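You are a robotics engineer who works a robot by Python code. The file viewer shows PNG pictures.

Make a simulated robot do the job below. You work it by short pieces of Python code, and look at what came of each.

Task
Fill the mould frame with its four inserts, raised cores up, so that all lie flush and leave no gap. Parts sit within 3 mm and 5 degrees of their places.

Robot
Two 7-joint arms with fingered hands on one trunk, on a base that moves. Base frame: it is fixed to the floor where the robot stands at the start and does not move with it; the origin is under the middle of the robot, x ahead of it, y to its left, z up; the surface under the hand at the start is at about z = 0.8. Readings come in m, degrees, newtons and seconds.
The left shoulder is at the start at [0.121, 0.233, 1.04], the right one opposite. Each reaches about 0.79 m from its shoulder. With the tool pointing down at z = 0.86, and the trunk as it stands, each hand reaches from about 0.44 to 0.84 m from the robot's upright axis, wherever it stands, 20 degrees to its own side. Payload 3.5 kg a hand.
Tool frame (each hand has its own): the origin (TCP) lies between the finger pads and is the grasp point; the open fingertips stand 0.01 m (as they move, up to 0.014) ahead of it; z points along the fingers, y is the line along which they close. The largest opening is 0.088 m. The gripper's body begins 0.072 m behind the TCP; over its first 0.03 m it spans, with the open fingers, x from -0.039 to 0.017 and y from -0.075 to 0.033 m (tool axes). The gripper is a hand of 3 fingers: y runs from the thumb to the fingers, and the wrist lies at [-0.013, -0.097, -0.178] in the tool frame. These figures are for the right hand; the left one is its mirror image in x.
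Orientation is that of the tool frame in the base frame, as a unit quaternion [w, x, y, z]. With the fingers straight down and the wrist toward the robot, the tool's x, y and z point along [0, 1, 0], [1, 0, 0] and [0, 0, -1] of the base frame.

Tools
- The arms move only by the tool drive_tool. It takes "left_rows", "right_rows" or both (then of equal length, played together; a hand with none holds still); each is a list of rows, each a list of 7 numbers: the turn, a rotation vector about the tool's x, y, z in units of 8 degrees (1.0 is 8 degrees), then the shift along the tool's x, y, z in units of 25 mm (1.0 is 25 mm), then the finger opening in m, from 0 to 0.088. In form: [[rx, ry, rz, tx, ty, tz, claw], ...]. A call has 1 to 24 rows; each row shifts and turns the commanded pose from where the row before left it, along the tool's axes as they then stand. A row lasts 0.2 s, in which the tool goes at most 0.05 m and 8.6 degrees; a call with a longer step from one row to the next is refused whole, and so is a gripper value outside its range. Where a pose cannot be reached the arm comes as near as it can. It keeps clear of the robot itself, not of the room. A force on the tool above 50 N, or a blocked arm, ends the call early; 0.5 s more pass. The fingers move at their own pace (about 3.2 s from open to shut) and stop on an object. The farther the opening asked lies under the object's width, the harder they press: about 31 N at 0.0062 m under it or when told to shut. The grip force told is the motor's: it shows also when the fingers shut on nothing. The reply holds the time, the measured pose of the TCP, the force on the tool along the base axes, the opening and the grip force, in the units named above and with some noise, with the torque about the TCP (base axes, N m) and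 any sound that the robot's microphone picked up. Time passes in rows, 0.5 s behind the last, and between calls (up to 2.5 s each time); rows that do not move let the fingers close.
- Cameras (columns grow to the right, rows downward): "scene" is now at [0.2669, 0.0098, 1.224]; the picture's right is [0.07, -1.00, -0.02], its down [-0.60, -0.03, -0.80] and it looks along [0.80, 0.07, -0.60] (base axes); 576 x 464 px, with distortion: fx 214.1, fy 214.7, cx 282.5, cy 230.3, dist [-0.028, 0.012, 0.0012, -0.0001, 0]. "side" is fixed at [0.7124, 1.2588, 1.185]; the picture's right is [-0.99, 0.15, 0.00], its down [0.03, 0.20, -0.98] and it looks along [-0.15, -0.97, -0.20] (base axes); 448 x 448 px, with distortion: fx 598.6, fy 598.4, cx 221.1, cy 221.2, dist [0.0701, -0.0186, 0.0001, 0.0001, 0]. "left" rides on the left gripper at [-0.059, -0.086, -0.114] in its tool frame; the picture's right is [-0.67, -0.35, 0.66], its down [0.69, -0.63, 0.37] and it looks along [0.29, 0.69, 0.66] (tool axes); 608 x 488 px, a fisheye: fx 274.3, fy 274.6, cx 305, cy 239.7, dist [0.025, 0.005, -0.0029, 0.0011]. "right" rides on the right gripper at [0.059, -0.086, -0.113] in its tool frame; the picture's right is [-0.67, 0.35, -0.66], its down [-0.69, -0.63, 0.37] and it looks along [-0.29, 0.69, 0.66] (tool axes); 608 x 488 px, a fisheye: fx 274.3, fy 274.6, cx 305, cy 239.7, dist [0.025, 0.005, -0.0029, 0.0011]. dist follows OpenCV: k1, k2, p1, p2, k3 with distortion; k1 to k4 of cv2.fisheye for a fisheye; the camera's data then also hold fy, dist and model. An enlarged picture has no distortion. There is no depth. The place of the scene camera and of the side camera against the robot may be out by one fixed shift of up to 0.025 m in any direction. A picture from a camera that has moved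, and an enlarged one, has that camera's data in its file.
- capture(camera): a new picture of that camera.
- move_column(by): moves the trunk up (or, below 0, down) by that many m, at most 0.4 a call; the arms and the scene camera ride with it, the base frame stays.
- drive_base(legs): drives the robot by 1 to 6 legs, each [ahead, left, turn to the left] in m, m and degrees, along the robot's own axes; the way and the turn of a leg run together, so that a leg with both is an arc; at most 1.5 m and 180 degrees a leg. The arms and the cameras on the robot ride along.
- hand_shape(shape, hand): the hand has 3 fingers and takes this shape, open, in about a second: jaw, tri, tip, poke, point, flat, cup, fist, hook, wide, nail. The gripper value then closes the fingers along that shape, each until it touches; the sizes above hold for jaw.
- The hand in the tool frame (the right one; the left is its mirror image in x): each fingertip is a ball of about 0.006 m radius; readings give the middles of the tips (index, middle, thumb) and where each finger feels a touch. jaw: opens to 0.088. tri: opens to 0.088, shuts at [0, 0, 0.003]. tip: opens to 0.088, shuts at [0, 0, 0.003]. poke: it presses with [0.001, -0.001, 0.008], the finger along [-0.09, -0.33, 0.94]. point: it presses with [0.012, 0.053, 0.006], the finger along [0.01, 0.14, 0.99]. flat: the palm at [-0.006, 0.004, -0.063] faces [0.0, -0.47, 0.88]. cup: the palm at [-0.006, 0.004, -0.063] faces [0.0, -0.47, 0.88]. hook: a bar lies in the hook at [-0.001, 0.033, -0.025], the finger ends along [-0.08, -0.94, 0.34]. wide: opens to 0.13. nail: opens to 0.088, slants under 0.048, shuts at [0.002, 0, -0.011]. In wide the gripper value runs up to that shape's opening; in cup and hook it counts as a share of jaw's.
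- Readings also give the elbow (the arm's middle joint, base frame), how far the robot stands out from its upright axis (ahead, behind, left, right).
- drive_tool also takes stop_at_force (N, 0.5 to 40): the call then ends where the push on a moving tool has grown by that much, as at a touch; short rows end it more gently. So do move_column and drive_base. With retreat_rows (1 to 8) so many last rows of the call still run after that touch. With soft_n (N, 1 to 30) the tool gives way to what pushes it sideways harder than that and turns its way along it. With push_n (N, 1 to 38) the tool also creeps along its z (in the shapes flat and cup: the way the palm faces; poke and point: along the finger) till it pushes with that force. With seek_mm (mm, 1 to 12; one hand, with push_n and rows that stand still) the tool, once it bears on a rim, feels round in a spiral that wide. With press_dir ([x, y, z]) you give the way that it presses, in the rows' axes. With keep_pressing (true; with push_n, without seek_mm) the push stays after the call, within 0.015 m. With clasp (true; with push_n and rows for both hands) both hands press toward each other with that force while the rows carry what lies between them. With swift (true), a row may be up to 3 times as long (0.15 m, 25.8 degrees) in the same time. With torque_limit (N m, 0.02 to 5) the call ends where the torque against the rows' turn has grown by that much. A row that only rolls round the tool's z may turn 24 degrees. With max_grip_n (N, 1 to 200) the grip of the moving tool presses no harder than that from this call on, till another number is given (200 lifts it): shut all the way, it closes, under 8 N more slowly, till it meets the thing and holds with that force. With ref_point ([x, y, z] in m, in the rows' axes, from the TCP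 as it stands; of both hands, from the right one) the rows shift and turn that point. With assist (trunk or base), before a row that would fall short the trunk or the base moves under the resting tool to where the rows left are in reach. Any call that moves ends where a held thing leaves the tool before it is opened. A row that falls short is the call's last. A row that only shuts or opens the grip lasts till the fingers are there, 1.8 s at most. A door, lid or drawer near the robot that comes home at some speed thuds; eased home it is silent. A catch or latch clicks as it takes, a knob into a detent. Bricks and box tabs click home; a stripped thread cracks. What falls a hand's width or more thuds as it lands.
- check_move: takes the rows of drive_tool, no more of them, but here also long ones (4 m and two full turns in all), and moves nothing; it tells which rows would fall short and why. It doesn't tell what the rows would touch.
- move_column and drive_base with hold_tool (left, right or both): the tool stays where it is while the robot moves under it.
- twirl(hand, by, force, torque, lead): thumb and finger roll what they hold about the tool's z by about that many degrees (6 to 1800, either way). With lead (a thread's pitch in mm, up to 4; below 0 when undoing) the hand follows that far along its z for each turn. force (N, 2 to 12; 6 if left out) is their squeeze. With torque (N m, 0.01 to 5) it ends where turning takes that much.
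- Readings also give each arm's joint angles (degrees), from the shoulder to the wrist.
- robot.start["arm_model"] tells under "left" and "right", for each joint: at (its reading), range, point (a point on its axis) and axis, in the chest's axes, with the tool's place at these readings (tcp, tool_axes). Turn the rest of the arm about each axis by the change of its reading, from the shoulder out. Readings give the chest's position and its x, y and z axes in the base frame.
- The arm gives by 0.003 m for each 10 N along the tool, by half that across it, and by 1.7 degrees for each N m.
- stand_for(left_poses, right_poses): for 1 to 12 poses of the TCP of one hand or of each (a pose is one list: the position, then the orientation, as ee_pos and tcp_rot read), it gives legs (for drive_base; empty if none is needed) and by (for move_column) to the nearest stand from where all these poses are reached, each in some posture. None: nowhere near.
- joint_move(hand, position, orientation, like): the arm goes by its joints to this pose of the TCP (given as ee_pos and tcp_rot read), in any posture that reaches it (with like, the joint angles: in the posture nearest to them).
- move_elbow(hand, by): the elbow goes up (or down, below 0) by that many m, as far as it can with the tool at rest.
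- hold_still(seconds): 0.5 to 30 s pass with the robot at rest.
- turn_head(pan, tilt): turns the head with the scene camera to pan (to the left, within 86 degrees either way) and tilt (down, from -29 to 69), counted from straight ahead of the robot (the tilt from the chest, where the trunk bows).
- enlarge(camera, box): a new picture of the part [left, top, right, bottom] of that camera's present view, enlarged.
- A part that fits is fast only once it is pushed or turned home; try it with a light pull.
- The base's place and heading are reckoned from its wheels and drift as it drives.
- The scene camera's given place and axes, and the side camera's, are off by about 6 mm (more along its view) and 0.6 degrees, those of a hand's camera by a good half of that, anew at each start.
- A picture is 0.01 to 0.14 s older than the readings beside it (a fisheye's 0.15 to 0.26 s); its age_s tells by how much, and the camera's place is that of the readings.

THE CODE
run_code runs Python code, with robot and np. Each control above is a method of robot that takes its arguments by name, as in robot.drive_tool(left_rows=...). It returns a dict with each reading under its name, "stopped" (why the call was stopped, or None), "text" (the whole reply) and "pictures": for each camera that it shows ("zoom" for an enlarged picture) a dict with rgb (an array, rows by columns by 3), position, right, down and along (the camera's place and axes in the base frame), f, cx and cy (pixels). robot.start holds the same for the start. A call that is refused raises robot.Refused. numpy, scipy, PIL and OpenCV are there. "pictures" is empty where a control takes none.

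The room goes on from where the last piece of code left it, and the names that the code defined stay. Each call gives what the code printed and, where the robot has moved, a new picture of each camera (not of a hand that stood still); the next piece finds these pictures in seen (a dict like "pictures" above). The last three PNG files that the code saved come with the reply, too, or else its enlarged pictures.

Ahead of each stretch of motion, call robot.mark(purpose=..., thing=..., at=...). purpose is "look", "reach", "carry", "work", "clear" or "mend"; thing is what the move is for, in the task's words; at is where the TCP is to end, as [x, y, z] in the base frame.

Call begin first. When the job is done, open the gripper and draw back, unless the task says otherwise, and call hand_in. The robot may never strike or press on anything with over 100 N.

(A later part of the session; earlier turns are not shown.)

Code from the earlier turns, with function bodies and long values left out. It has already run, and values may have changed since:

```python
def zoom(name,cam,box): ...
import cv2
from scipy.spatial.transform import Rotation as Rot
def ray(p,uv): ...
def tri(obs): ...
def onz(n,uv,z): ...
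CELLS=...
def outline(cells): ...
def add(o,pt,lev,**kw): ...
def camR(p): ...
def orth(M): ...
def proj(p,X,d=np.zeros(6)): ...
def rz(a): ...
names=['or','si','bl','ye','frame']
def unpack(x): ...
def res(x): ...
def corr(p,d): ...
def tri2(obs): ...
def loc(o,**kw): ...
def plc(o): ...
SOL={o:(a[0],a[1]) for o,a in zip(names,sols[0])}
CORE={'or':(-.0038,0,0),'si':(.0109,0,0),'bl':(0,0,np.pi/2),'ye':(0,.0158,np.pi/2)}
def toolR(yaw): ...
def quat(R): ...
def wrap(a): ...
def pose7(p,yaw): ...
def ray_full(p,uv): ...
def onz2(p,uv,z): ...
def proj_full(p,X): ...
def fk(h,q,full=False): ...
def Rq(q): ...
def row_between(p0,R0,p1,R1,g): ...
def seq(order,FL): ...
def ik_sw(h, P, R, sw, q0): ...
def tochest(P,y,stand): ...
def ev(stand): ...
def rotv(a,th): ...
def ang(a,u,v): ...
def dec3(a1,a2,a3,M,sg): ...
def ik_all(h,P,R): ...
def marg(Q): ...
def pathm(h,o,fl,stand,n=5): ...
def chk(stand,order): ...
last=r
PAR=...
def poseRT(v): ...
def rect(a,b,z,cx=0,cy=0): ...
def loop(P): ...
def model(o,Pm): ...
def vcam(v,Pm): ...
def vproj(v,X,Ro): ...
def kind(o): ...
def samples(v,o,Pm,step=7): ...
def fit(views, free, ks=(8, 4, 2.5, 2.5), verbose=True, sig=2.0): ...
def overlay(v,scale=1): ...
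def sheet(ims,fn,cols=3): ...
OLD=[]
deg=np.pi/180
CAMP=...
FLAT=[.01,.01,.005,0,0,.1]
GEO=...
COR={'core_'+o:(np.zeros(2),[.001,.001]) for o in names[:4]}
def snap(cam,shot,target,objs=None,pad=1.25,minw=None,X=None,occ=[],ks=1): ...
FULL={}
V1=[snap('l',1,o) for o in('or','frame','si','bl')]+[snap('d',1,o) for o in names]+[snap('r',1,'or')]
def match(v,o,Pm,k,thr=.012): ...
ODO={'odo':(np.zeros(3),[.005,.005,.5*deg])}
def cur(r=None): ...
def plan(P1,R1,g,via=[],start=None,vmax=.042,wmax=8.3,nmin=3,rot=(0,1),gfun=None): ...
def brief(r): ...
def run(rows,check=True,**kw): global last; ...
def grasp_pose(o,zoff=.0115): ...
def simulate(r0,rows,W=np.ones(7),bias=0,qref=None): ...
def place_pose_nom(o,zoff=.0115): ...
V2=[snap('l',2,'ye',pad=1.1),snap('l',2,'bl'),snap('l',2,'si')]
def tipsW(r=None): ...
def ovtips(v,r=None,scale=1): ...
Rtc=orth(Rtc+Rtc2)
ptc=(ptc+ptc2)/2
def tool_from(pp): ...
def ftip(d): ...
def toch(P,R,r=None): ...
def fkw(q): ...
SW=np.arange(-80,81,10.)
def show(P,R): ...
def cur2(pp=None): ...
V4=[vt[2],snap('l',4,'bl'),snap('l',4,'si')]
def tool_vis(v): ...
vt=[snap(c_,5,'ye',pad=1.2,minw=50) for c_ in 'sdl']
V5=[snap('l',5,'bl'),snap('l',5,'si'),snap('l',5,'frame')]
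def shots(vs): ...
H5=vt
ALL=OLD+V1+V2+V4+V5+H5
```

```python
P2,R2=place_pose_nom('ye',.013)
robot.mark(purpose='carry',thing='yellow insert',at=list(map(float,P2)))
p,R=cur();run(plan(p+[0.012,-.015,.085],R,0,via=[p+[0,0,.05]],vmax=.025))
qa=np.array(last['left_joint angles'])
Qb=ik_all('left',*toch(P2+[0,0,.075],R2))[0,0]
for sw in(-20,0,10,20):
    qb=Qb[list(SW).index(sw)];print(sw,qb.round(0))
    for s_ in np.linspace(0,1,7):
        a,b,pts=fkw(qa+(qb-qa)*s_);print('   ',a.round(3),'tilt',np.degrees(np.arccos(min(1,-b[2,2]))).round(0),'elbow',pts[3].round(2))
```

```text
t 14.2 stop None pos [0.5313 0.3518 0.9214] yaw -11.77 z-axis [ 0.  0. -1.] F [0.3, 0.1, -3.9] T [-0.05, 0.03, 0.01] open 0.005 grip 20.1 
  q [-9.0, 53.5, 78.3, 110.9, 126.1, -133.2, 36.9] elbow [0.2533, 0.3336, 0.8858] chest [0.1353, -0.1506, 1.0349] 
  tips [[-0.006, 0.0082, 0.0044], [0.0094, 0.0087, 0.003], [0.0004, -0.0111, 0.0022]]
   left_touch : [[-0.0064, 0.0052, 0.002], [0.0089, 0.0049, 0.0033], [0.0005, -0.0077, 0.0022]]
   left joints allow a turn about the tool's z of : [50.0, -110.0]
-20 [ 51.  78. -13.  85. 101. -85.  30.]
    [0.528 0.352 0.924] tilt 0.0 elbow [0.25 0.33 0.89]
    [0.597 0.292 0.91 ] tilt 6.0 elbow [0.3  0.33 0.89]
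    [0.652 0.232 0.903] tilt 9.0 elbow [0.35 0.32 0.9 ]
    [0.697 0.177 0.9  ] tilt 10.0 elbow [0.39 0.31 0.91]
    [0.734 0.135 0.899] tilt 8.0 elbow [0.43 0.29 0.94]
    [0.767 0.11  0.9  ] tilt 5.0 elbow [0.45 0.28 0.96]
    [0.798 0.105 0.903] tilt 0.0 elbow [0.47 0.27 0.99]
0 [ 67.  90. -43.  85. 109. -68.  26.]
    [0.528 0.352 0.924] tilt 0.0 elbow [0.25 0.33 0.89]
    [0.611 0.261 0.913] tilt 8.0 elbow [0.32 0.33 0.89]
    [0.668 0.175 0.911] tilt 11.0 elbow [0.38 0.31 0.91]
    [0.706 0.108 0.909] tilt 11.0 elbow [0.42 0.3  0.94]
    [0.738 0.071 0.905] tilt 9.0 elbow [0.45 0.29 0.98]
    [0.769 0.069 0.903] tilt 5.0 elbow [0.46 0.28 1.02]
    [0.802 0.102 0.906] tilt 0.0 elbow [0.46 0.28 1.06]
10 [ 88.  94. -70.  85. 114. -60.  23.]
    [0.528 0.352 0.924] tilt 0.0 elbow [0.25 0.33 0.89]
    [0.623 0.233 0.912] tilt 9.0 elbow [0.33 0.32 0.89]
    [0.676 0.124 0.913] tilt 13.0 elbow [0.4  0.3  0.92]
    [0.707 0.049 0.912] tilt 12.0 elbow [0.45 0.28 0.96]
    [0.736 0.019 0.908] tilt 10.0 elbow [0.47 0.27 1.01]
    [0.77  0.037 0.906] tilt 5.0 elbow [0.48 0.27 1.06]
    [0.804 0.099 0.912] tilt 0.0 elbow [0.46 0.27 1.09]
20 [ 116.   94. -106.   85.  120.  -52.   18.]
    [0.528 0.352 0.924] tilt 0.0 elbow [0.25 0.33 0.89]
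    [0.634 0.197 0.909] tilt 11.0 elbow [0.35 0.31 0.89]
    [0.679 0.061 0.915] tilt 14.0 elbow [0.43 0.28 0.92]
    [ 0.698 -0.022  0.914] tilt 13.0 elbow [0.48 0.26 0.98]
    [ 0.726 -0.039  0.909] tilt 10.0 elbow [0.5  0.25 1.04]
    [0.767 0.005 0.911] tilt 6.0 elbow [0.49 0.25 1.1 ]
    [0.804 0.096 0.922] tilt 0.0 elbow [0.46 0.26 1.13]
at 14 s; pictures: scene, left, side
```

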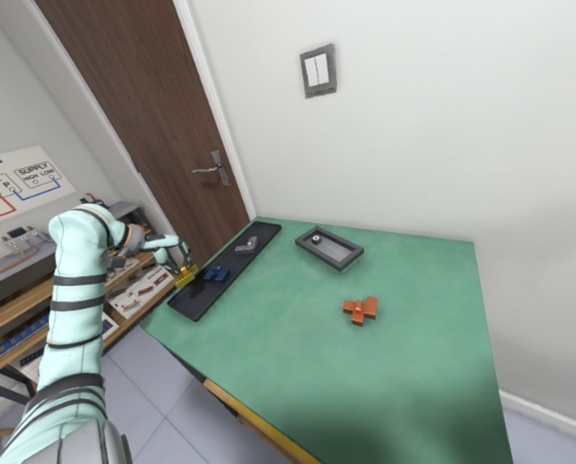

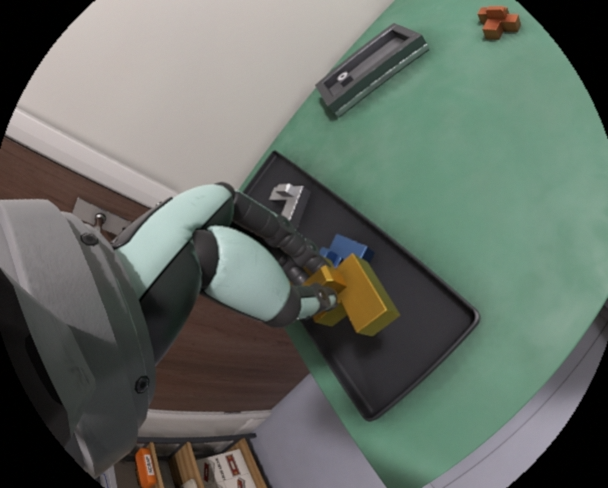

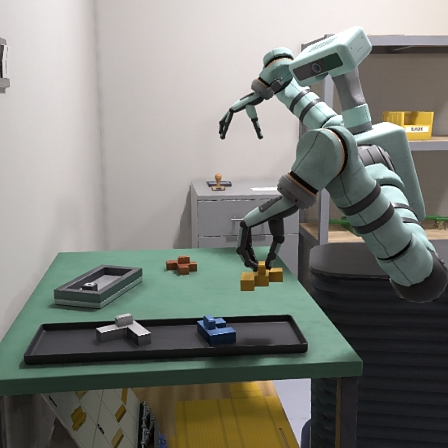

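```python
def T4(R,t):
    M=np.eye(4);M[:3,:3]=R;M[:3,3]=t;return M
def TP(n): return T4(*poseRT(PAR[n]))
def toPose(M):
    R=M[:3,:3];z=R[:,2];ax=np.cross([0,0,1.],z);n=np.linalg.norm(ax);rv=ax/max(n,1e-12)*np.arcsin(n);Rr=Rot.from_rotvec(-rv).as_matrix()@R
    return np.r_[M[:3,3],rv[:2],np.arctan2(Rr[1,0],Rr[0,0])]
def slot(o,du=0,dv=0,dz=0,da=0):
    k,t=SOL[o];c=PAR['geo'][0];return TP('frame')@T4(rz(k*np.pi/2+da),[t[0]*c+du,t[1]*c+dv,PAR['fgeo'][3]+dz])
inv=np.linalg.inv
pv,Rv=tool_vis(H5[2]);GR=inv(T4(Rv,pv))@TP('ye@5');GR5=GR.copy()
print('core in tool',(GR@[*(np.array(CORE['ye'][:2])+PAR['core_ye']),.017,1])*1000)
Tg=slot('ye')@inv(GR);print(Tg[:3,3])
last=robot.joint_move(hand='left',position=list(map(float,Tg[:3,3]+[0,0,.072])),orientation=quat(Tg[:3,:3]),like=[53,81,-19,85,103,-80,29]);brief(last)
```

```text
core in tool [   4.3652   -1.8724   13.5639 1000.    ]
[0.8042 0.0929 0.8426]
t 16.6 stop None pos [0.8055 0.0941 0.9161] yaw -27.89 z-axis [-0.001 -0.014 -1.   ] F [0.5, 0.6, -4.1] T [-0.01, 0.01, 0.02] open 0.0054 grip 20.1 
  q [56.5, 81.2, -19.4, 84.0, 105.4, -82.6, 27.9] elbow [0.4713, 0.2716, 1.0135] chest [0.1373, -0.1511, 1.0337] 
  tips [[-0.006, 0.0082, 0.0044], [0.0094, 0.0087, 0.003], [0.0004, -0.0111, 0.0022]]
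   left_touch : [[-0.0062, 0.0049, 0.0032], [0.0091, 0.0049, 0.0024], [0.0002, -0.0065, 0.0019]]
at 17 s; pictures: scene, left, side
```

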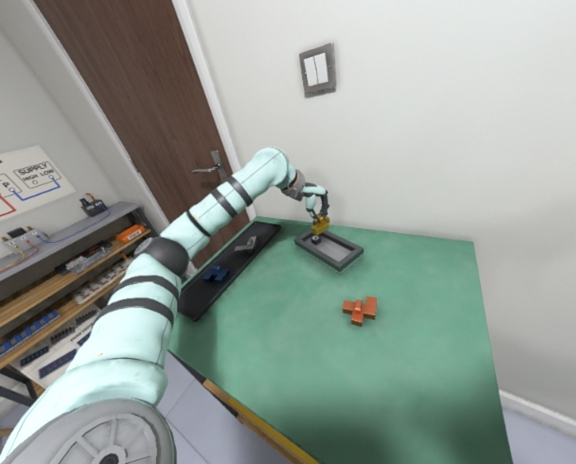

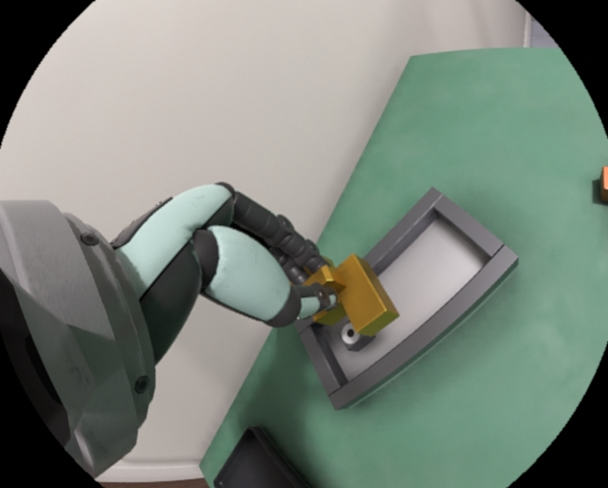

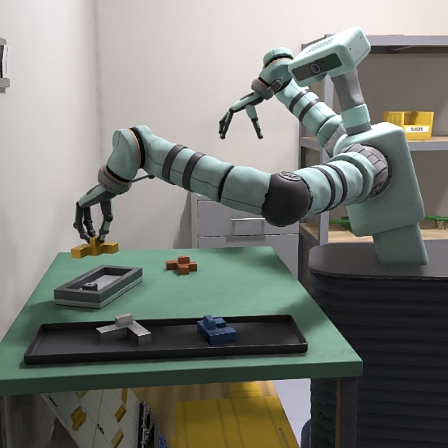

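```python
HM=np.zeros((488,608),np.uint8)
cv2.fillPoly(HM,[np.array([(0,195),(120,215),(165,195),(225,180),(265,198),(295,222),(322,247),(328,264),(312,275),(312,283),(335,285),(340,305),(322,315),(298,325),(270,331),(215,307),(160,365),(100,488),(0,488)])],1)
def addmask(v,full,M=None):
    p=v['p'];H,W=p['rgb'].shape[:2];u,w=np.meshgrid(np.arange(0,W,2.),np.arange(0,H,2.))
    X=np.stack([(u-p['cx'])/p['f'],(w-p['cy'])/p['f'],np.ones_like(u)],-1).reshape(-1,3)@orth(camR(p)).T+full['position']
    U=np.clip(proj_full(full,X).round().astype(int),0,[607,487]);v['mask']=cv2.resize((HM if M is None else M)[U[:,1],U[:,0]].reshape(u.shape),(W,H),interpolation=cv2.INTER_NEAREST)>0
SHOT=[5];PLACED=[];MEAS={}
def pts_of(n):
    R,t=poseRT(PAR[n]);return model(kind(n),PAR)[0].reshape(-1,3)@R.T+t
def fpts(u0,u1):
    R,t=poseRT(PAR['frame']);return np.array([[u,v,z] for u in(u0,u1) for v in(-.048,.048) for z in(.005,.029)])@R.T+t
def rel(n):
    o=kind(n);k,t=SOL[o];c=PAR['geo'][0];M=inv(TP('frame'))@TP(n);cen=np.r_[np.mean(CELLS[o],0)*c,0,1];N=inv(TP('frame'))@slot(o)
    d=((M-N)@cen)[:3]*1000;a=np.degrees(Rot.from_matrix(M[:3,:3]@N[:3,:3].T).as_rotvec())
    print(n,'off slot (u,v,z) mm',d.round(2),'rot deg',a.round(2));return d,a
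def measure(o,init=None,ks=(35,8,4,2.5,2.5),hand=True):
    global GR
    SHOT[0]+=1;k=SHOT[0];n='%s@%d'%(o,k);p,R=cur()
    PAR[n]=toPose(T4(R,p)@GR) if init is None else init.copy()
    objs=['frame',n]+[q for q in PLACED if kind(q)!=o];vs=[]
    PAR['sh_d%d'%k]=PAR.get('sh_d%d'%(k-1),np.zeros(6)).copy()
    if hand:
        vs+=[snap('l',k,n,objs,pad=1.15),snap('l',k,'fa',objs,X=fpts(0,.092),pad=1.),snap('l',k,'fb',objs,X=fpts(-.092,0),pad=1.)]
        for v in vs: addmask(v,FULL['l',k])
    X=np.r_[pts_of(n),pts_of('frame')]
    vs+=[snap('d',k,'all',objs,X=X,pad=1.02),snap('s',k,n,objs,pad=1.1,minw=75),snap('s',k,'all',objs,X=X,pad=1.1)]
    fr={**shots(vs),n:(None,[.003]*3+[.03]*3)}
    if 'sh_d%d'%k in fr: fr['sh_d%d'%k]=(np.zeros(6),[.0015]*3+[.25*deg]*3)
    fit(vs,fr,ks=ks);MEAS[k]=(n,vs,last);rel(n)
    if hand:
        pv,Rv=tool_vis(vs[0]);GR=inv(T4(Rv,pv))@TP(n)
        print('tool seen',pv,'minus read',((pv-p)*1000).round(1),np.degrees(Rot.from_matrix(Rv@R.T).as_rotvec()).round(2),'core in tool',((GR@[*(np.array(CORE[o][:2])+PAR['core_'+o]),.017,1])[:3]*1000).round(2),'piece z in tool',GR[:3,2].round(3))
    sheet([overlay(v,608/v['p']['rgb'].shape[1]) for v in vs],'m.png',3)
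    return n,vs
n,vs=measure('ye')
```

```text
l6_ye@6/frame:325,0.31 l6_ye@6/ye@6:216,0.51 l6_fa/frame:520,0.34 l6_fa/ye@6:177,0.38 l6_fb/frame:528,0.31 l6_fb/ye@6:69,0.19 d6_all/frame:496,0.19 d6_all/ye@6:134,0.80 s6_ye@6/frame:142,0.17 s6_ye@6/ye@6:201,0.84 s6_all/frame:358,0.13 s6_all/ye@6:155,0.60
sh_l6 [ 3.13  1.64 -1.44 -0.07  0.47 -0.16] +- [0.25 0.24 0.09 0.05 0.05 0.04]
sh_d6 [ 0.67  1.13  0.62  0.08 -0.04 -0.09] +- [0.91 0.84 0.49 0.07 0.08 0.07]
ye@6 [793.    82.92 884.21  -0.44   2.49 -30.89] +- [0.08 0.11 0.08 0.15 0.12 0.1 ]
ye@6 off slot (u,v,z) mm [-3.07  2.56 71.61] rot deg [ 1.98  1.57 -5.21]
tool seen [0.8021 0.0933 0.913 ] minus read [-3.4 -0.8 -3.1] [-0.11  0.49 -0.06] core in tool [ 2.67 -1.8  12.23] piece z in tool [ 0.008  0.034 -0.999]
at 17 s; pictures: m.png
```

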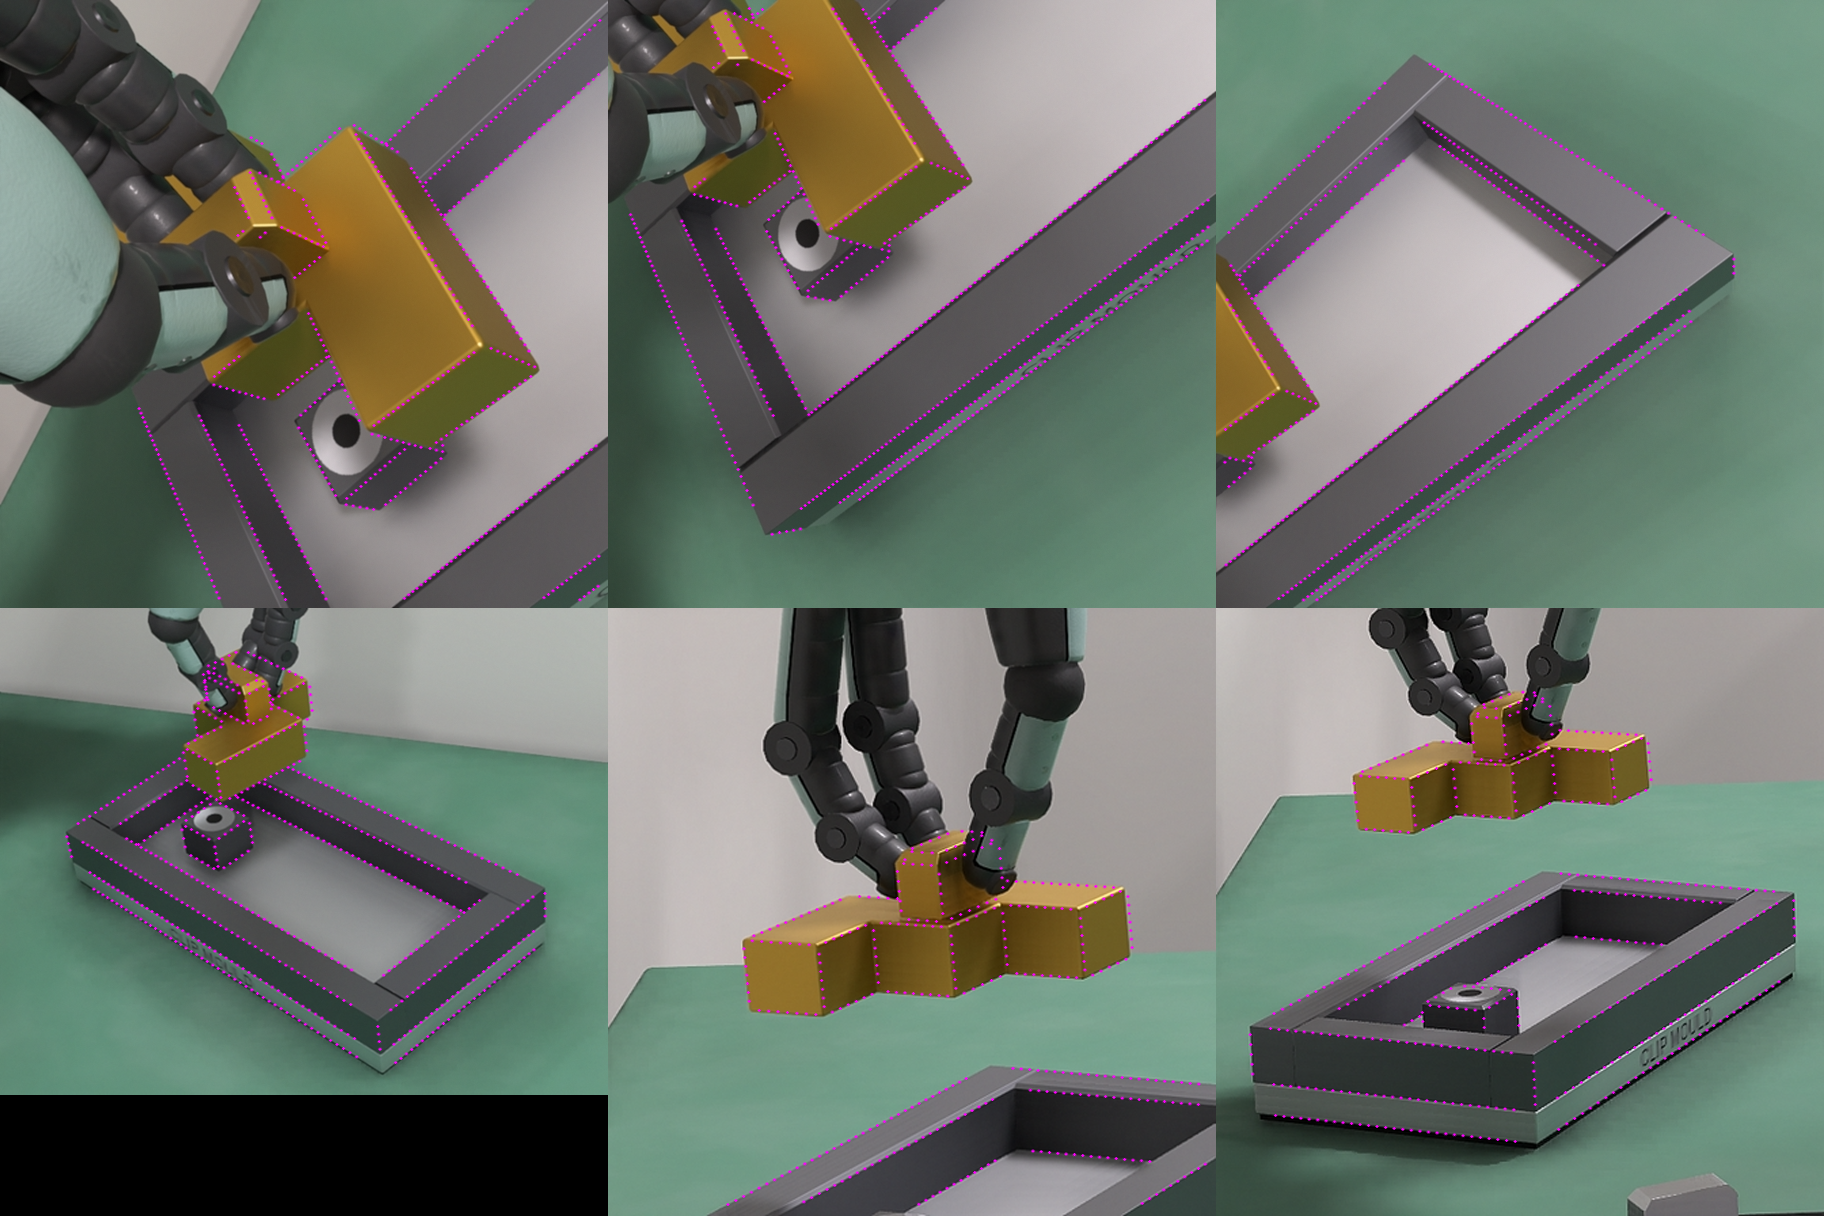

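```python
def rows_to(n,M,vmax=.015,nmin=3,settle=2,g=0,**kw):
    T0=TP(n)@inv(GR);T1=M@inv(GR)
    return plan(T1[:3,3],T1[:3,:3],g,start=(T0[:3,3],T0[:3,:3]),vmax=vmax,nmin=nmin,**kw)+[[0,0,0,0,0,0,g]]*settle
run(rows_to(n,slot('ye',dz=.0226)))
n,vs=measure('ye',init=toPose(slot('ye',dz=.0226)))
```

```text
t 18.3 stop None pos [0.8081 0.0932 0.8651] yaw -22.45 z-axis [ 0.047 -0.005 -0.999] F [-0.1, 0.4, -5.5] T [-0.01, 0.02, -0.01] open 0.0054 grip 20.2 
  q [49.2, 80.1, -19.7, 88.4, 93.8, -72.9, 33.3] elbow [0.4623, 0.2775, 0.9946] chest [0.1374, -0.1511, 1.0336] 
  tips [[-0.006, 0.0082, 0.0044], [0.0094, 0.0087, 0.003], [0.0004, -0.0111, 0.0022]]
   left_mean force : [-0.07, -0.44, -3.81]
   left_touch : [[-0.0055, 0.0055, 0.0032], [0.0093, 0.0054, 0.0034], [-0.0008, -0.0072, 0.0015]]
   right_mean force : [-0.27, -0.12, 0.16]
   left joints allow a turn about the tool's z of : [80.0, -100.0]
l7_ye@7/frame:426,0.16 l7_ye@7/ye@7:234,0.64 l7_fa/frame:540,0.24 l7_fa/ye@7:186,0.47 l7_fb/frame:530,0.12 l7_fb/ye@7:89,0.36 d7_all/frame:448,0.15 d7_all/ye@7:134,0.68 s7_ye@7/frame:311,0.22 s7_ye@7/ye@7:197,0.83 s7_all/frame:292,0.15 s7_all/ye@7:146,0.67
sh_l7 [ 1.75  0.06 -1.49 -0.02 -0.06 -0.12] +- [0.24 0.16 0.06 0.04 0.06 0.03]
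sh_d7 [ 0.44 -0.35 -0.01 -0.03 -0.02 -0.01] +- [1.   1.01 0.55 0.08 0.09 0.08]
ye@7 [800.1   83.55 834.97   0.15   0.18 -24.52] +- [0.07 0.07 0.08 0.14 0.12 0.1 ]
ye@7 off slot (u,v,z) mm [ 1.13 -1.64 23.03] rot deg [ 0.23 -0.06  1.15]
tool seen [0.8069 0.0943 0.8648] minus read [-1.2  1.1 -0.3] [-0.11  0.15  0.03] core in tool [ 2.82 -2.13 12.73] piece z in tool [ 0.009  0.047 -0.999]
at 18 s; pictures: scene, left, side, m.png
```

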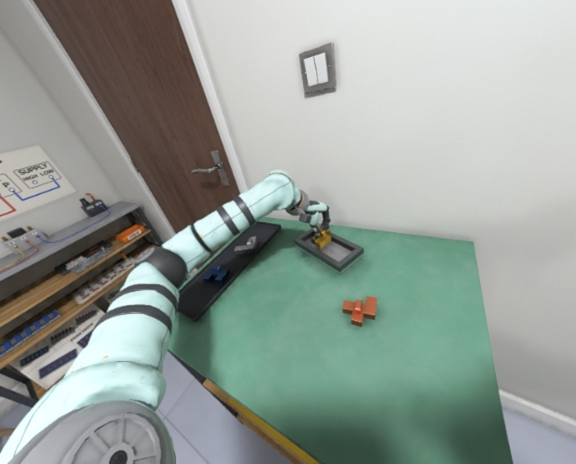

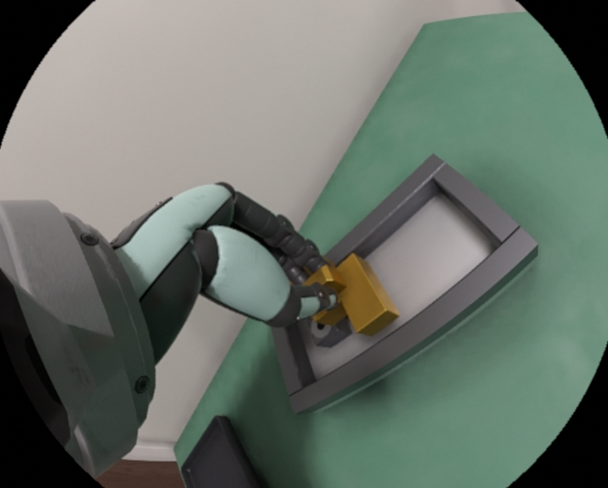

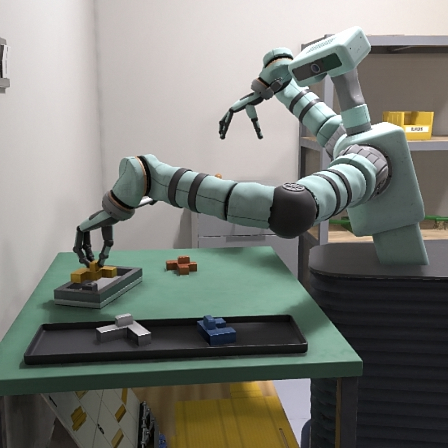

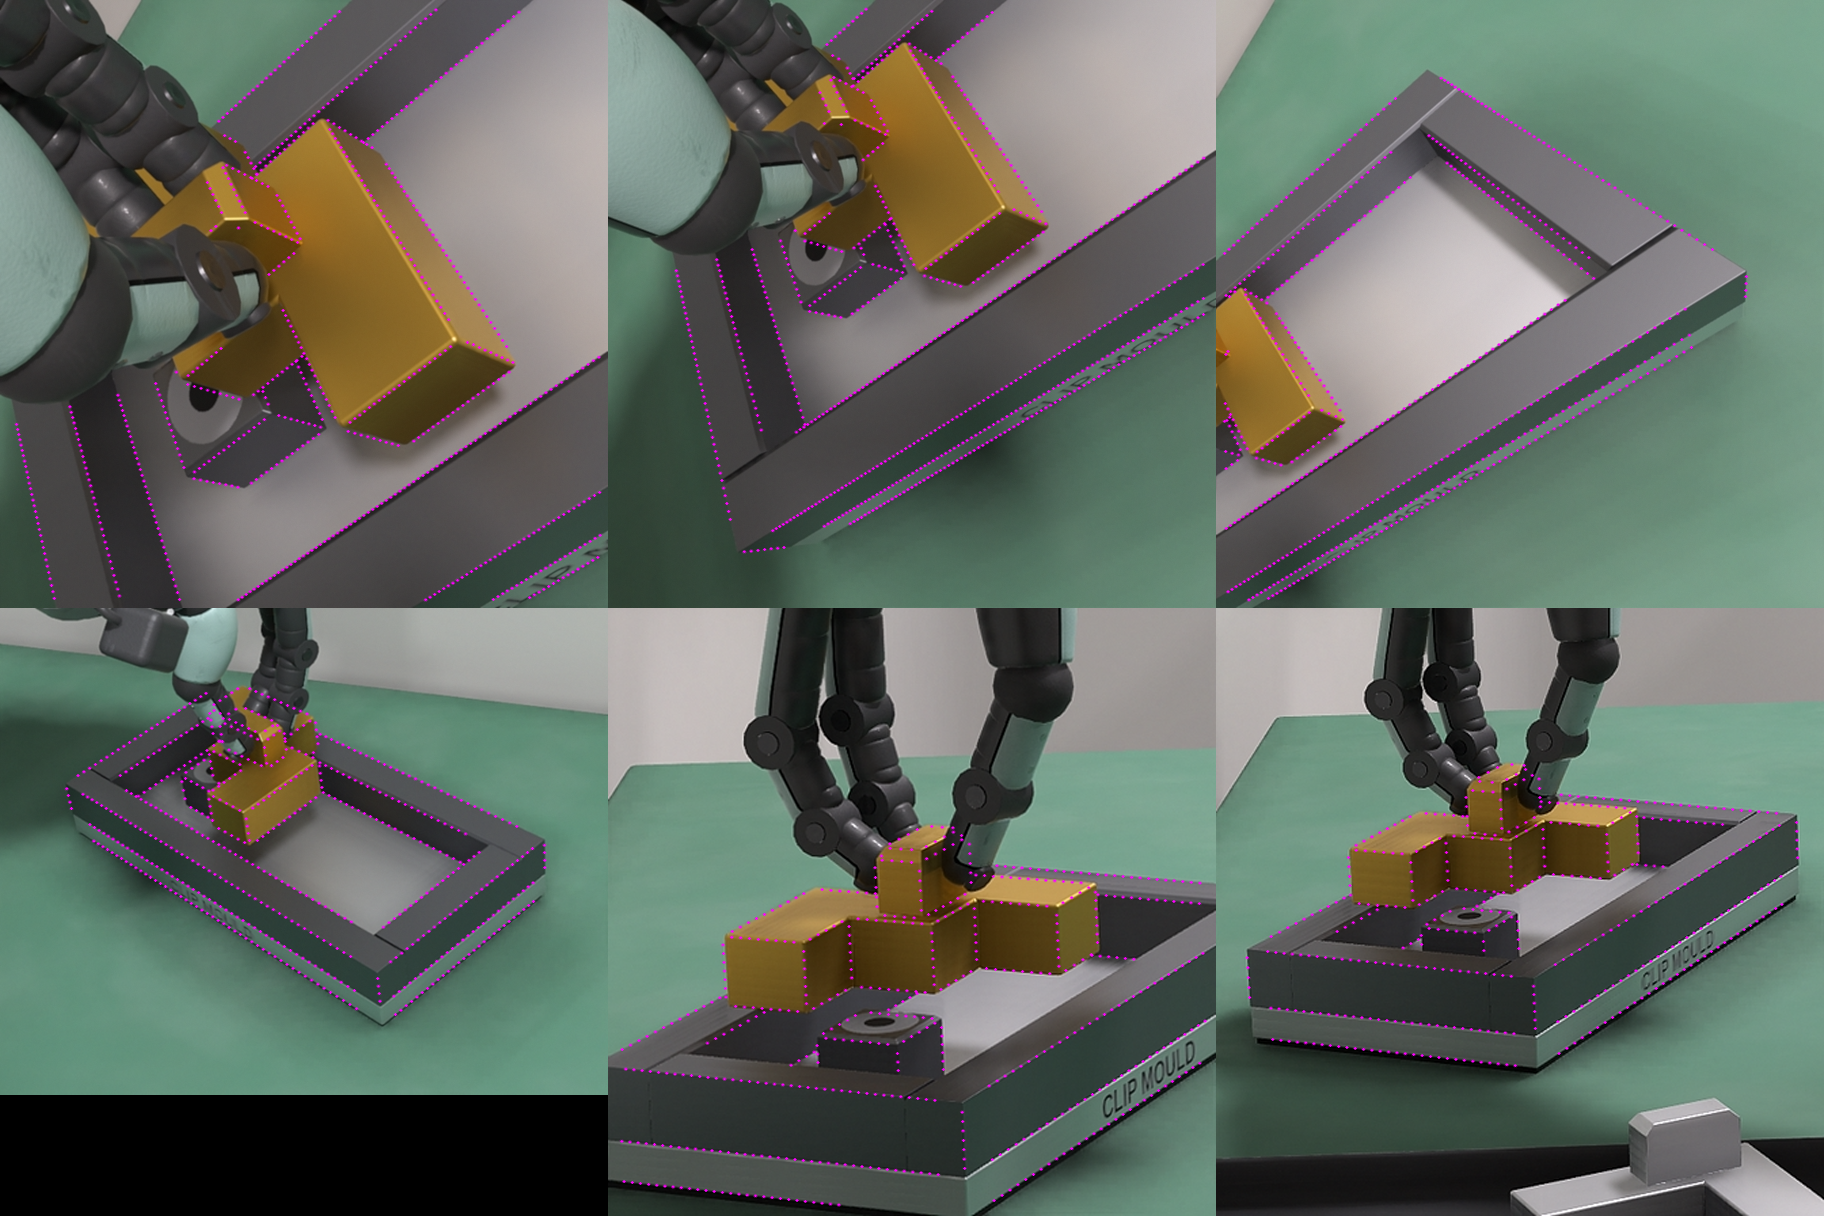

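```python
BASE=OLD+V1+V2+V4+V5
ALL=BASE+vs
fit(ALL,{**CAMP,**ODO,**{o:(None,FLAT) for o in names},**GEO,**COR,**shots(ALL),n:(None,[.003]*3+[.03]*3)},ks=(4,3,2.5,2.5))
rel(n)
Rp,tp=poseRT(PAR[n]);Rf,tf=poseRT(PAR['frame']);c=PAR['geo'][0]
a=snap('l',7,'c1',['frame',n],X=np.array([[-1.5*c,-.5*c,0],[-1.5*c,.5*c,.017],[-1.5*c,-.5*c,.017]])@Rp.T+tp,pad=1.2)
b=snap('l',7,'c2',['frame',n],X=np.array([[-3.5*c,-1.5*c,.02]])@Rf.T+tf)
d=snap('d',7,n,['frame',n],minw=50)
sheet([overlay(a,1.5),overlay(b,1.5),overlay(d,2)[:912,120:1032],overlay(vs[4],2)],'m.png',2)
```

```text
r_frame/frame:616,0.12 l_frame/frame:472,0.22 s_frame/frame:319,0.22 r_or/or:356,0.30 l_or/or:250,0.22 c_or/or:228,0.25 l_si/si:253,0.31 l_bl/bl:330,0.33 l_ye/ye:381,0.23 s_si/si:235,0.42 s_bl/bl:212,0.42 s_ye/ye:216,0.40 r_si/si:211,0.36 r_bl/bl:227,0.38 c_bl/bl:223,0.38 c_ye/ye:262,0.29 s_or/or:163,0.43 r_fa/frame:603,0.13 r_fb/frame:594,0.16 s_fa/frame:385,0.23 l1_or/or:426,0.44 l1_frame/frame:514,0.21 l1_si/si:257,0.30 l1_bl/bl:281,0.33 d1_or/or:301,0.30 d1_si/si:136,0.37 d1_bl/bl:173,0.53 d1_ye/ye:196,0.34 d1_frame/frame:423,0.13 r1_or/or:318,0.24 l2_ye/ye:377,0.47 l2_bl/bl:311,0.37 l2_si/si:336,0.48 l4_ye/ye:321,0.53 l4_bl/bl:248,0.44 l4_si/si:339,0.45 l5_bl/bl:239,0.38 l5_si/si:349,0.50 l5_frame/frame:405,0.17 l7_ye@7/frame:426,0.18 l7_ye@7/ye@7:243,0.62 l7_fa/frame:538,0.18 l7_fa/ye@7:185,0.43 l7_fb/frame:530,0.13 l7_fb/ye@7:89,0.32 d7_all/frame:448,0.16 d7_all/ye@7:132,0.72 s7_ye@7/frame:313,0.16 s7_ye@7/ye@7:198,0.77 s7_all/frame:292,0.14 s7_all/ye@7:147,0.61
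cam_l [-3.32  3.35 -3.33 -0.35  0.02  0.23] +- [0.57 0.57 0.57 0.11 0.07 0.11]
cam_r [ 1.07 -0.58 -0.79  0.01 -0.37  0.01] +- [0.81 0.84 0.76 0.11 0.06 0.11]
cam_c [-1.06 -4.77 17.78 -0.2   0.36  0.28] +- [1.37 1.02 0.92 0.09 0.16 0.1 ]
cam_s [-16.8   11.25  -2.87   0.26  -0.11   0.12] +- [3.1  0.91 2.62 0.02 0.15 0.04]
cam_d [ 5.66 -5.72 20.62 -0.23  0.39  0.31] +- [1.43 1.09 1.23 0.09 0.15 0.11]
odo [ 1.37 -1.18 -0.2 ] +- [0.94 1.11 0.11]
or [626.09 -44.21 799.59   0.     0.     3.61] +- [1.13 1.1  1.04 0.   0.   0.16]
si [740.31 324.77 803.45   0.     0.    23.17] +- [1.15 1.17 1.03 0.   0.   0.16]
bl [615.76 361.28 803.79   0.     0.    11.87] +- [1.09 1.06 1.03 0.   0.   0.16]
ye [515.11 356.62 803.98   0.     0.   -11.48] +- [1.06 1.02 1.03 0.   0.   0.16]
frame [798.99  83.76 799.48   0.     0.    64.36] +- [1.17 1.22 1.1  0.   0.   0.15]
geo [ 21.95   0.33  17.02  16.24  25.7   11.81   2.47 820.94] +- [0.05 0.01 0.05 0.05 0.08 0.04 0.05 3.09]
fgeo [183.73  95.73  29.12  11.4    0.25   1.06   0.31   1.6 ] +- [0.41 0.22 0.41 0.41 0.03 0.03 0.03 0.41]
core_or [-0.36 -0.05] +- [0.06 0.04]
core_si [ 0.28 -0.06] +- [0.08 0.04]
core_bl [ 0.34 -0.  ] +- [0.05 0.05]
core_ye [ 0.04 -0.29] +- [0.04 0.06]
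sh_l1 [ 0.41  0.47  1.16 -0.04 -0.   -0.09] +- [0.79 0.9  0.76 0.08 0.06 0.08]
sh_d1 [-0.11  0.04  0.1   0.01  0.01  0.02] +- [0.62 0.62 0.56 0.08 0.08 0.08]
sh_r1 [-0.35 -0.43  0.89  0.04  0.02  0.16] +- [1.18 1.33 1.21 0.15 0.16 0.14]
sh_l2 [ 1.22  1.98  0.39  0.08  0.1  -0.15] +- [0.76 0.93 0.75 0.08 0.06 0.09]
sh_l4 [-1.76 -1.61 -2.51  0.1   0.07 -0.08] +- [0.77 0.94 0.77 0.09 0.06 0.09]
sh_l5 [-0.33 -0.37 -0.38  0.    0.05 -0.08] +- [0.77 0.94 0.8  0.08 0.06 0.08]
sh_l7 [ 1.53  0.16 -0.6   0.01 -0.06 -0.11] +- [0.81 0.85 0.96 0.09 0.08 0.08]
sh_d7 [ 0.12 -0.05 -0.06 -0.02  0.   -0.01] +- [0.62 0.62 0.56 0.08 0.08 0.08]
ye@7 [801.23  83.82 833.99   0.08   0.1  -24.53] +- [1.17 1.22 0.98 0.15 0.12 0.18]
ye@7 off slot (u,v,z) mm [ 1.11 -1.66 23.11] rot deg [ 0.12 -0.03  1.11]
at 18 s; pictures: m.png
```

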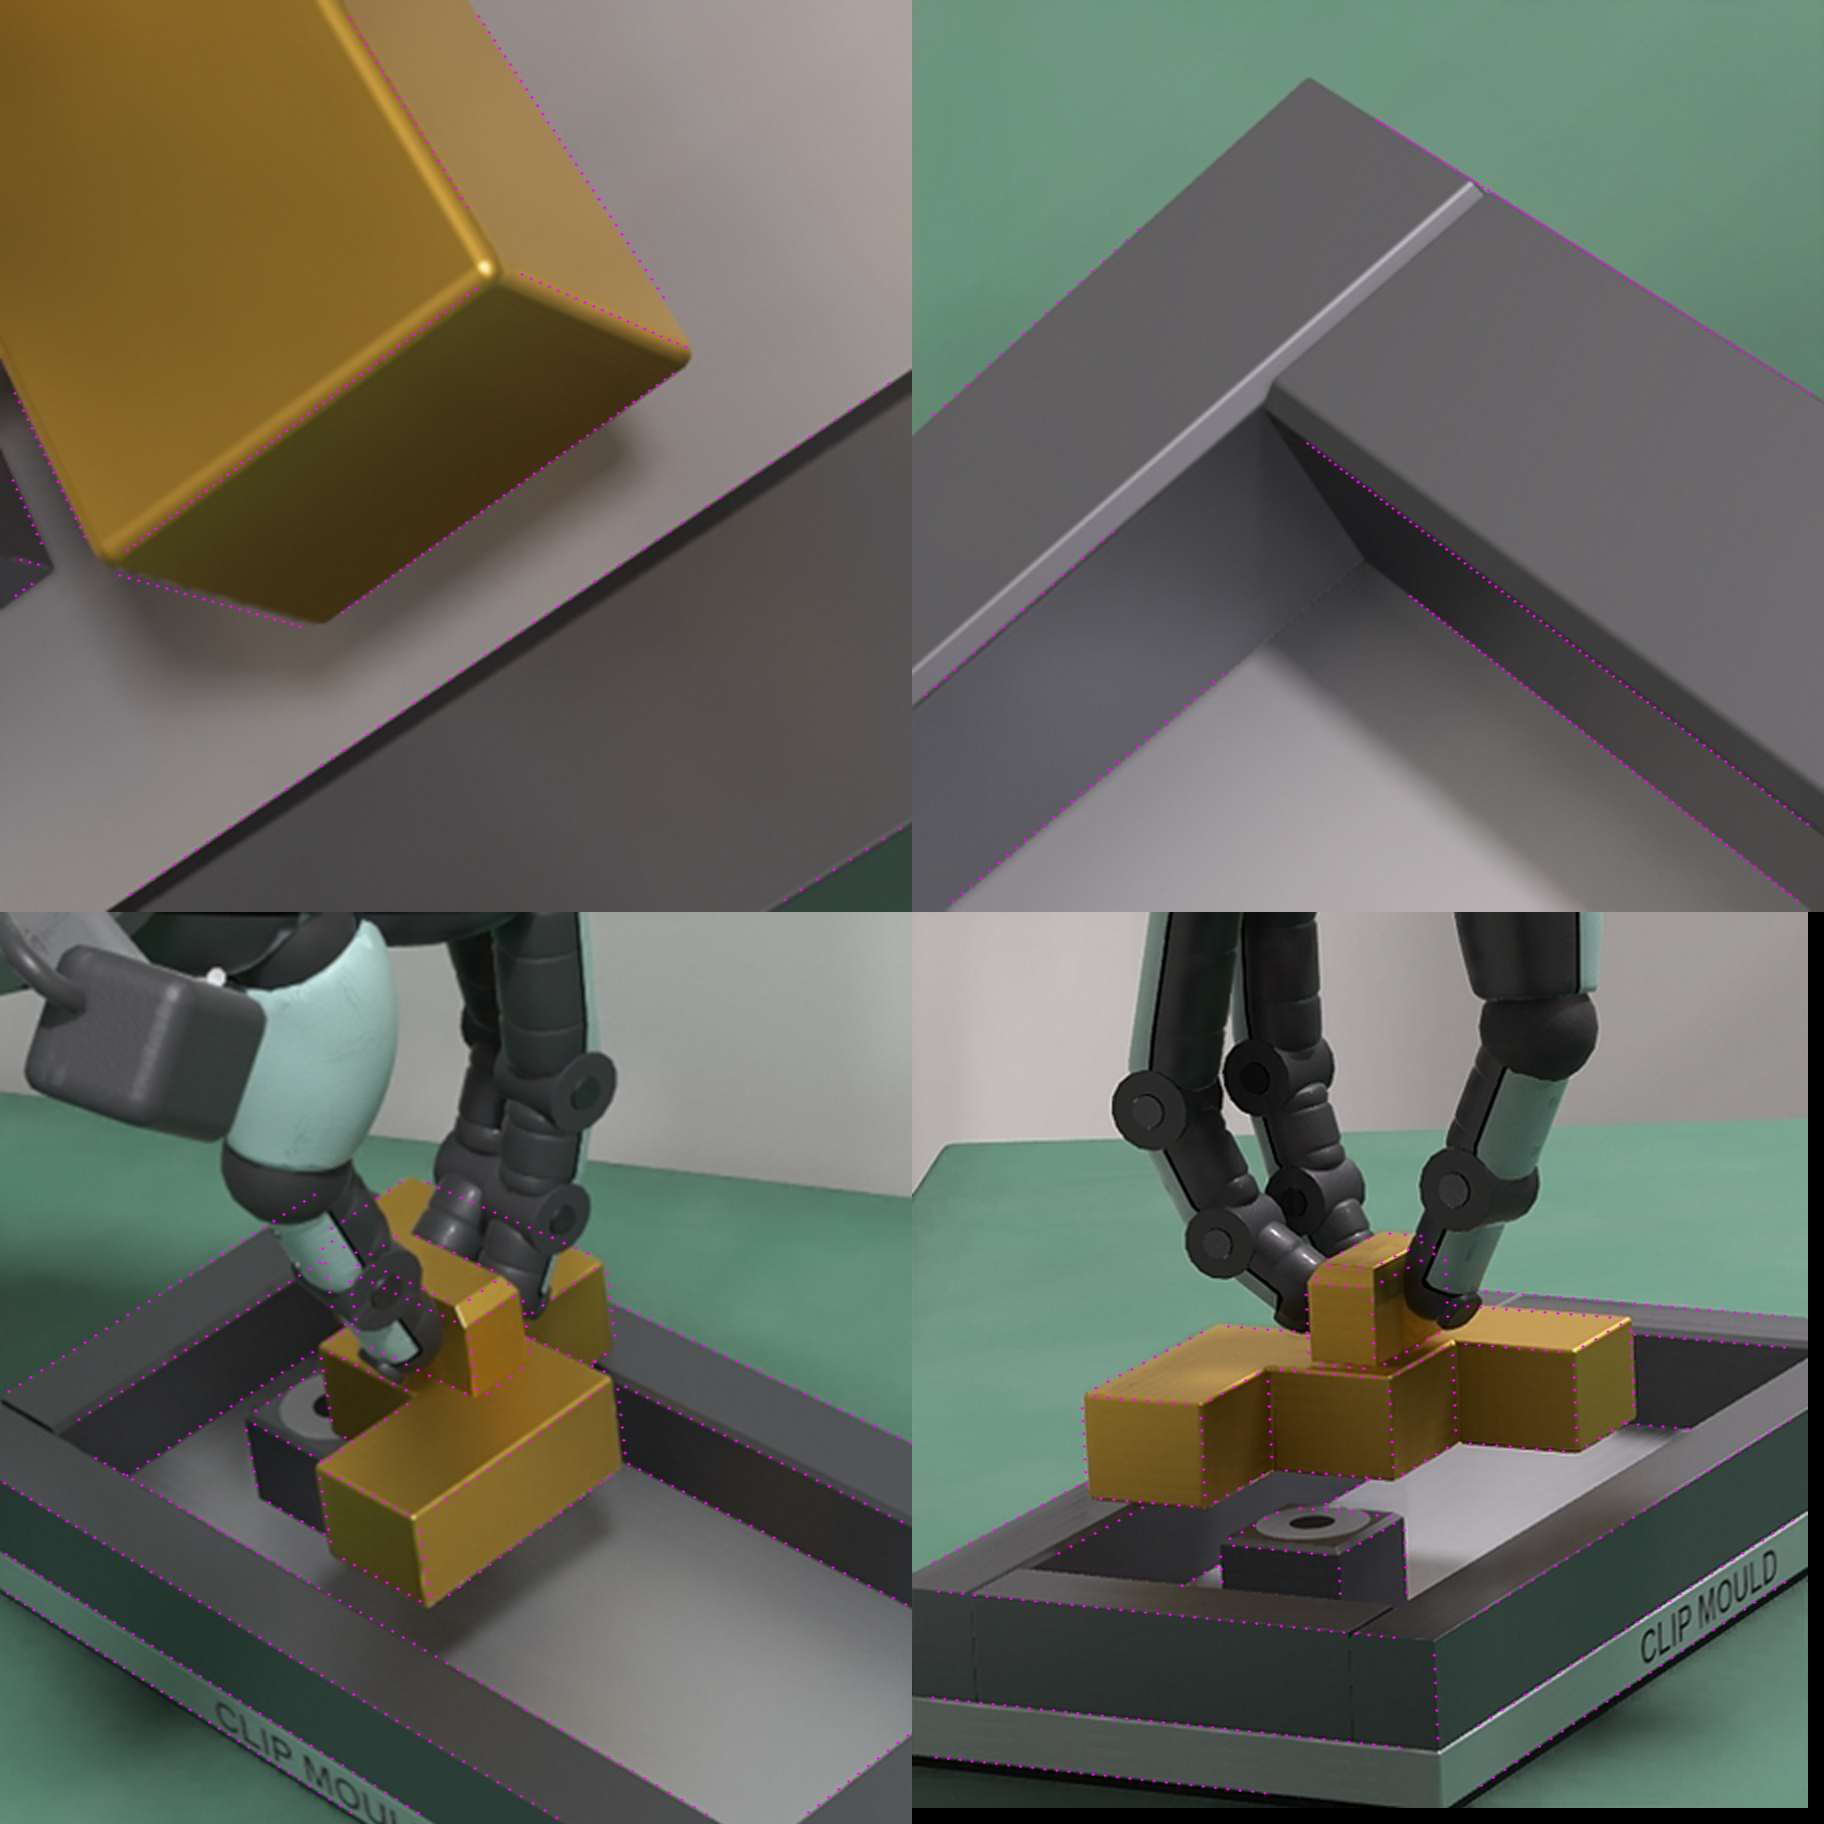

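```python
pv,Rv=tool_vis(vs[0]);GR=inv(T4(Rv,pv))@TP(n)
M=slot('ye',dz=.0187)
run(rows_to(n,M,nmin=2),stop_at_force=4)
n,vs=measure('ye',init=toPose(M))
```

```text
t 19.2 stop None pos [0.8059 0.0933 0.8607] yaw -23.36 z-axis [ 0.038 -0.006 -0.999] F [-0.1, -0.3, -4.7] T [-0.01, 0.02, 0.03] open 0.0054 grip 20.3 
  q [48.4, 80.1, -19.4, 88.7, 94.2, -72.3, 32.2] elbow [0.4618, 0.2795, 0.9967] chest [0.1376, -0.1512, 1.0336] 
  tips [[-0.006, 0.0082, 0.0044], [0.0094, 0.0087, 0.003], [0.0004, -0.0111, 0.0022]]
   left_mean force : [0.25, 0.02, -4.58]
   left_touch : [[-0.0061, 0.0046, 0.0025], [0.009, 0.0041, 0.0029], [-0.0007, -0.0074, 0.0016]]
   right_mean force : [-0.12, -0.16, 0.29]
   left joints allow a turn about the tool's z of : [80.0, -100.0]
l8_ye@8/frame:392,0.17 l8_ye@8/ye@8:264,0.53 l8_fa/frame:522,0.08 l8_fa/ye@8:193,0.38 l8_fb/frame:522,0.12 l8_fb/ye@8:111,0.38 d8_all/frame:451,0.15 d8_all/ye@8:136,0.56 s8_ye@8/frame:324,0.37 s8_ye@8/ye@8:201,0.55 s8_all/frame:297,0.13 s8_all/ye@8:149,0.45
sh_l8 [ 2.15  0.97 -0.75  0.08  0.06 -0.14] +- [0.24 0.16 0.05 0.04 0.06 0.03]
sh_d8 [-0.09 -0.11 -0.25 -0.02 -0.   -0.03] +- [0.99 1.   0.55 0.08 0.09 0.08]
ye@8 [797.72  83.91 829.48  -0.38   0.38 -25.76] +- [0.06 0.07 0.07 0.13 0.11 0.09]
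ye@8 off slot (u,v,z) mm [-0.43  1.17 18.43] rot deg [ 0.18  0.51 -0.11]
tool seen [0.8043 0.0945 0.8602] minus read [-1.6  1.2 -0.5] [-0.08 -0.08  0.03] core in tool [ 3.17 -1.63 13.81] piece z in tool [ 0.017  0.042 -0.999]
at 19 s; pictures: scene, left, side, m.png
```

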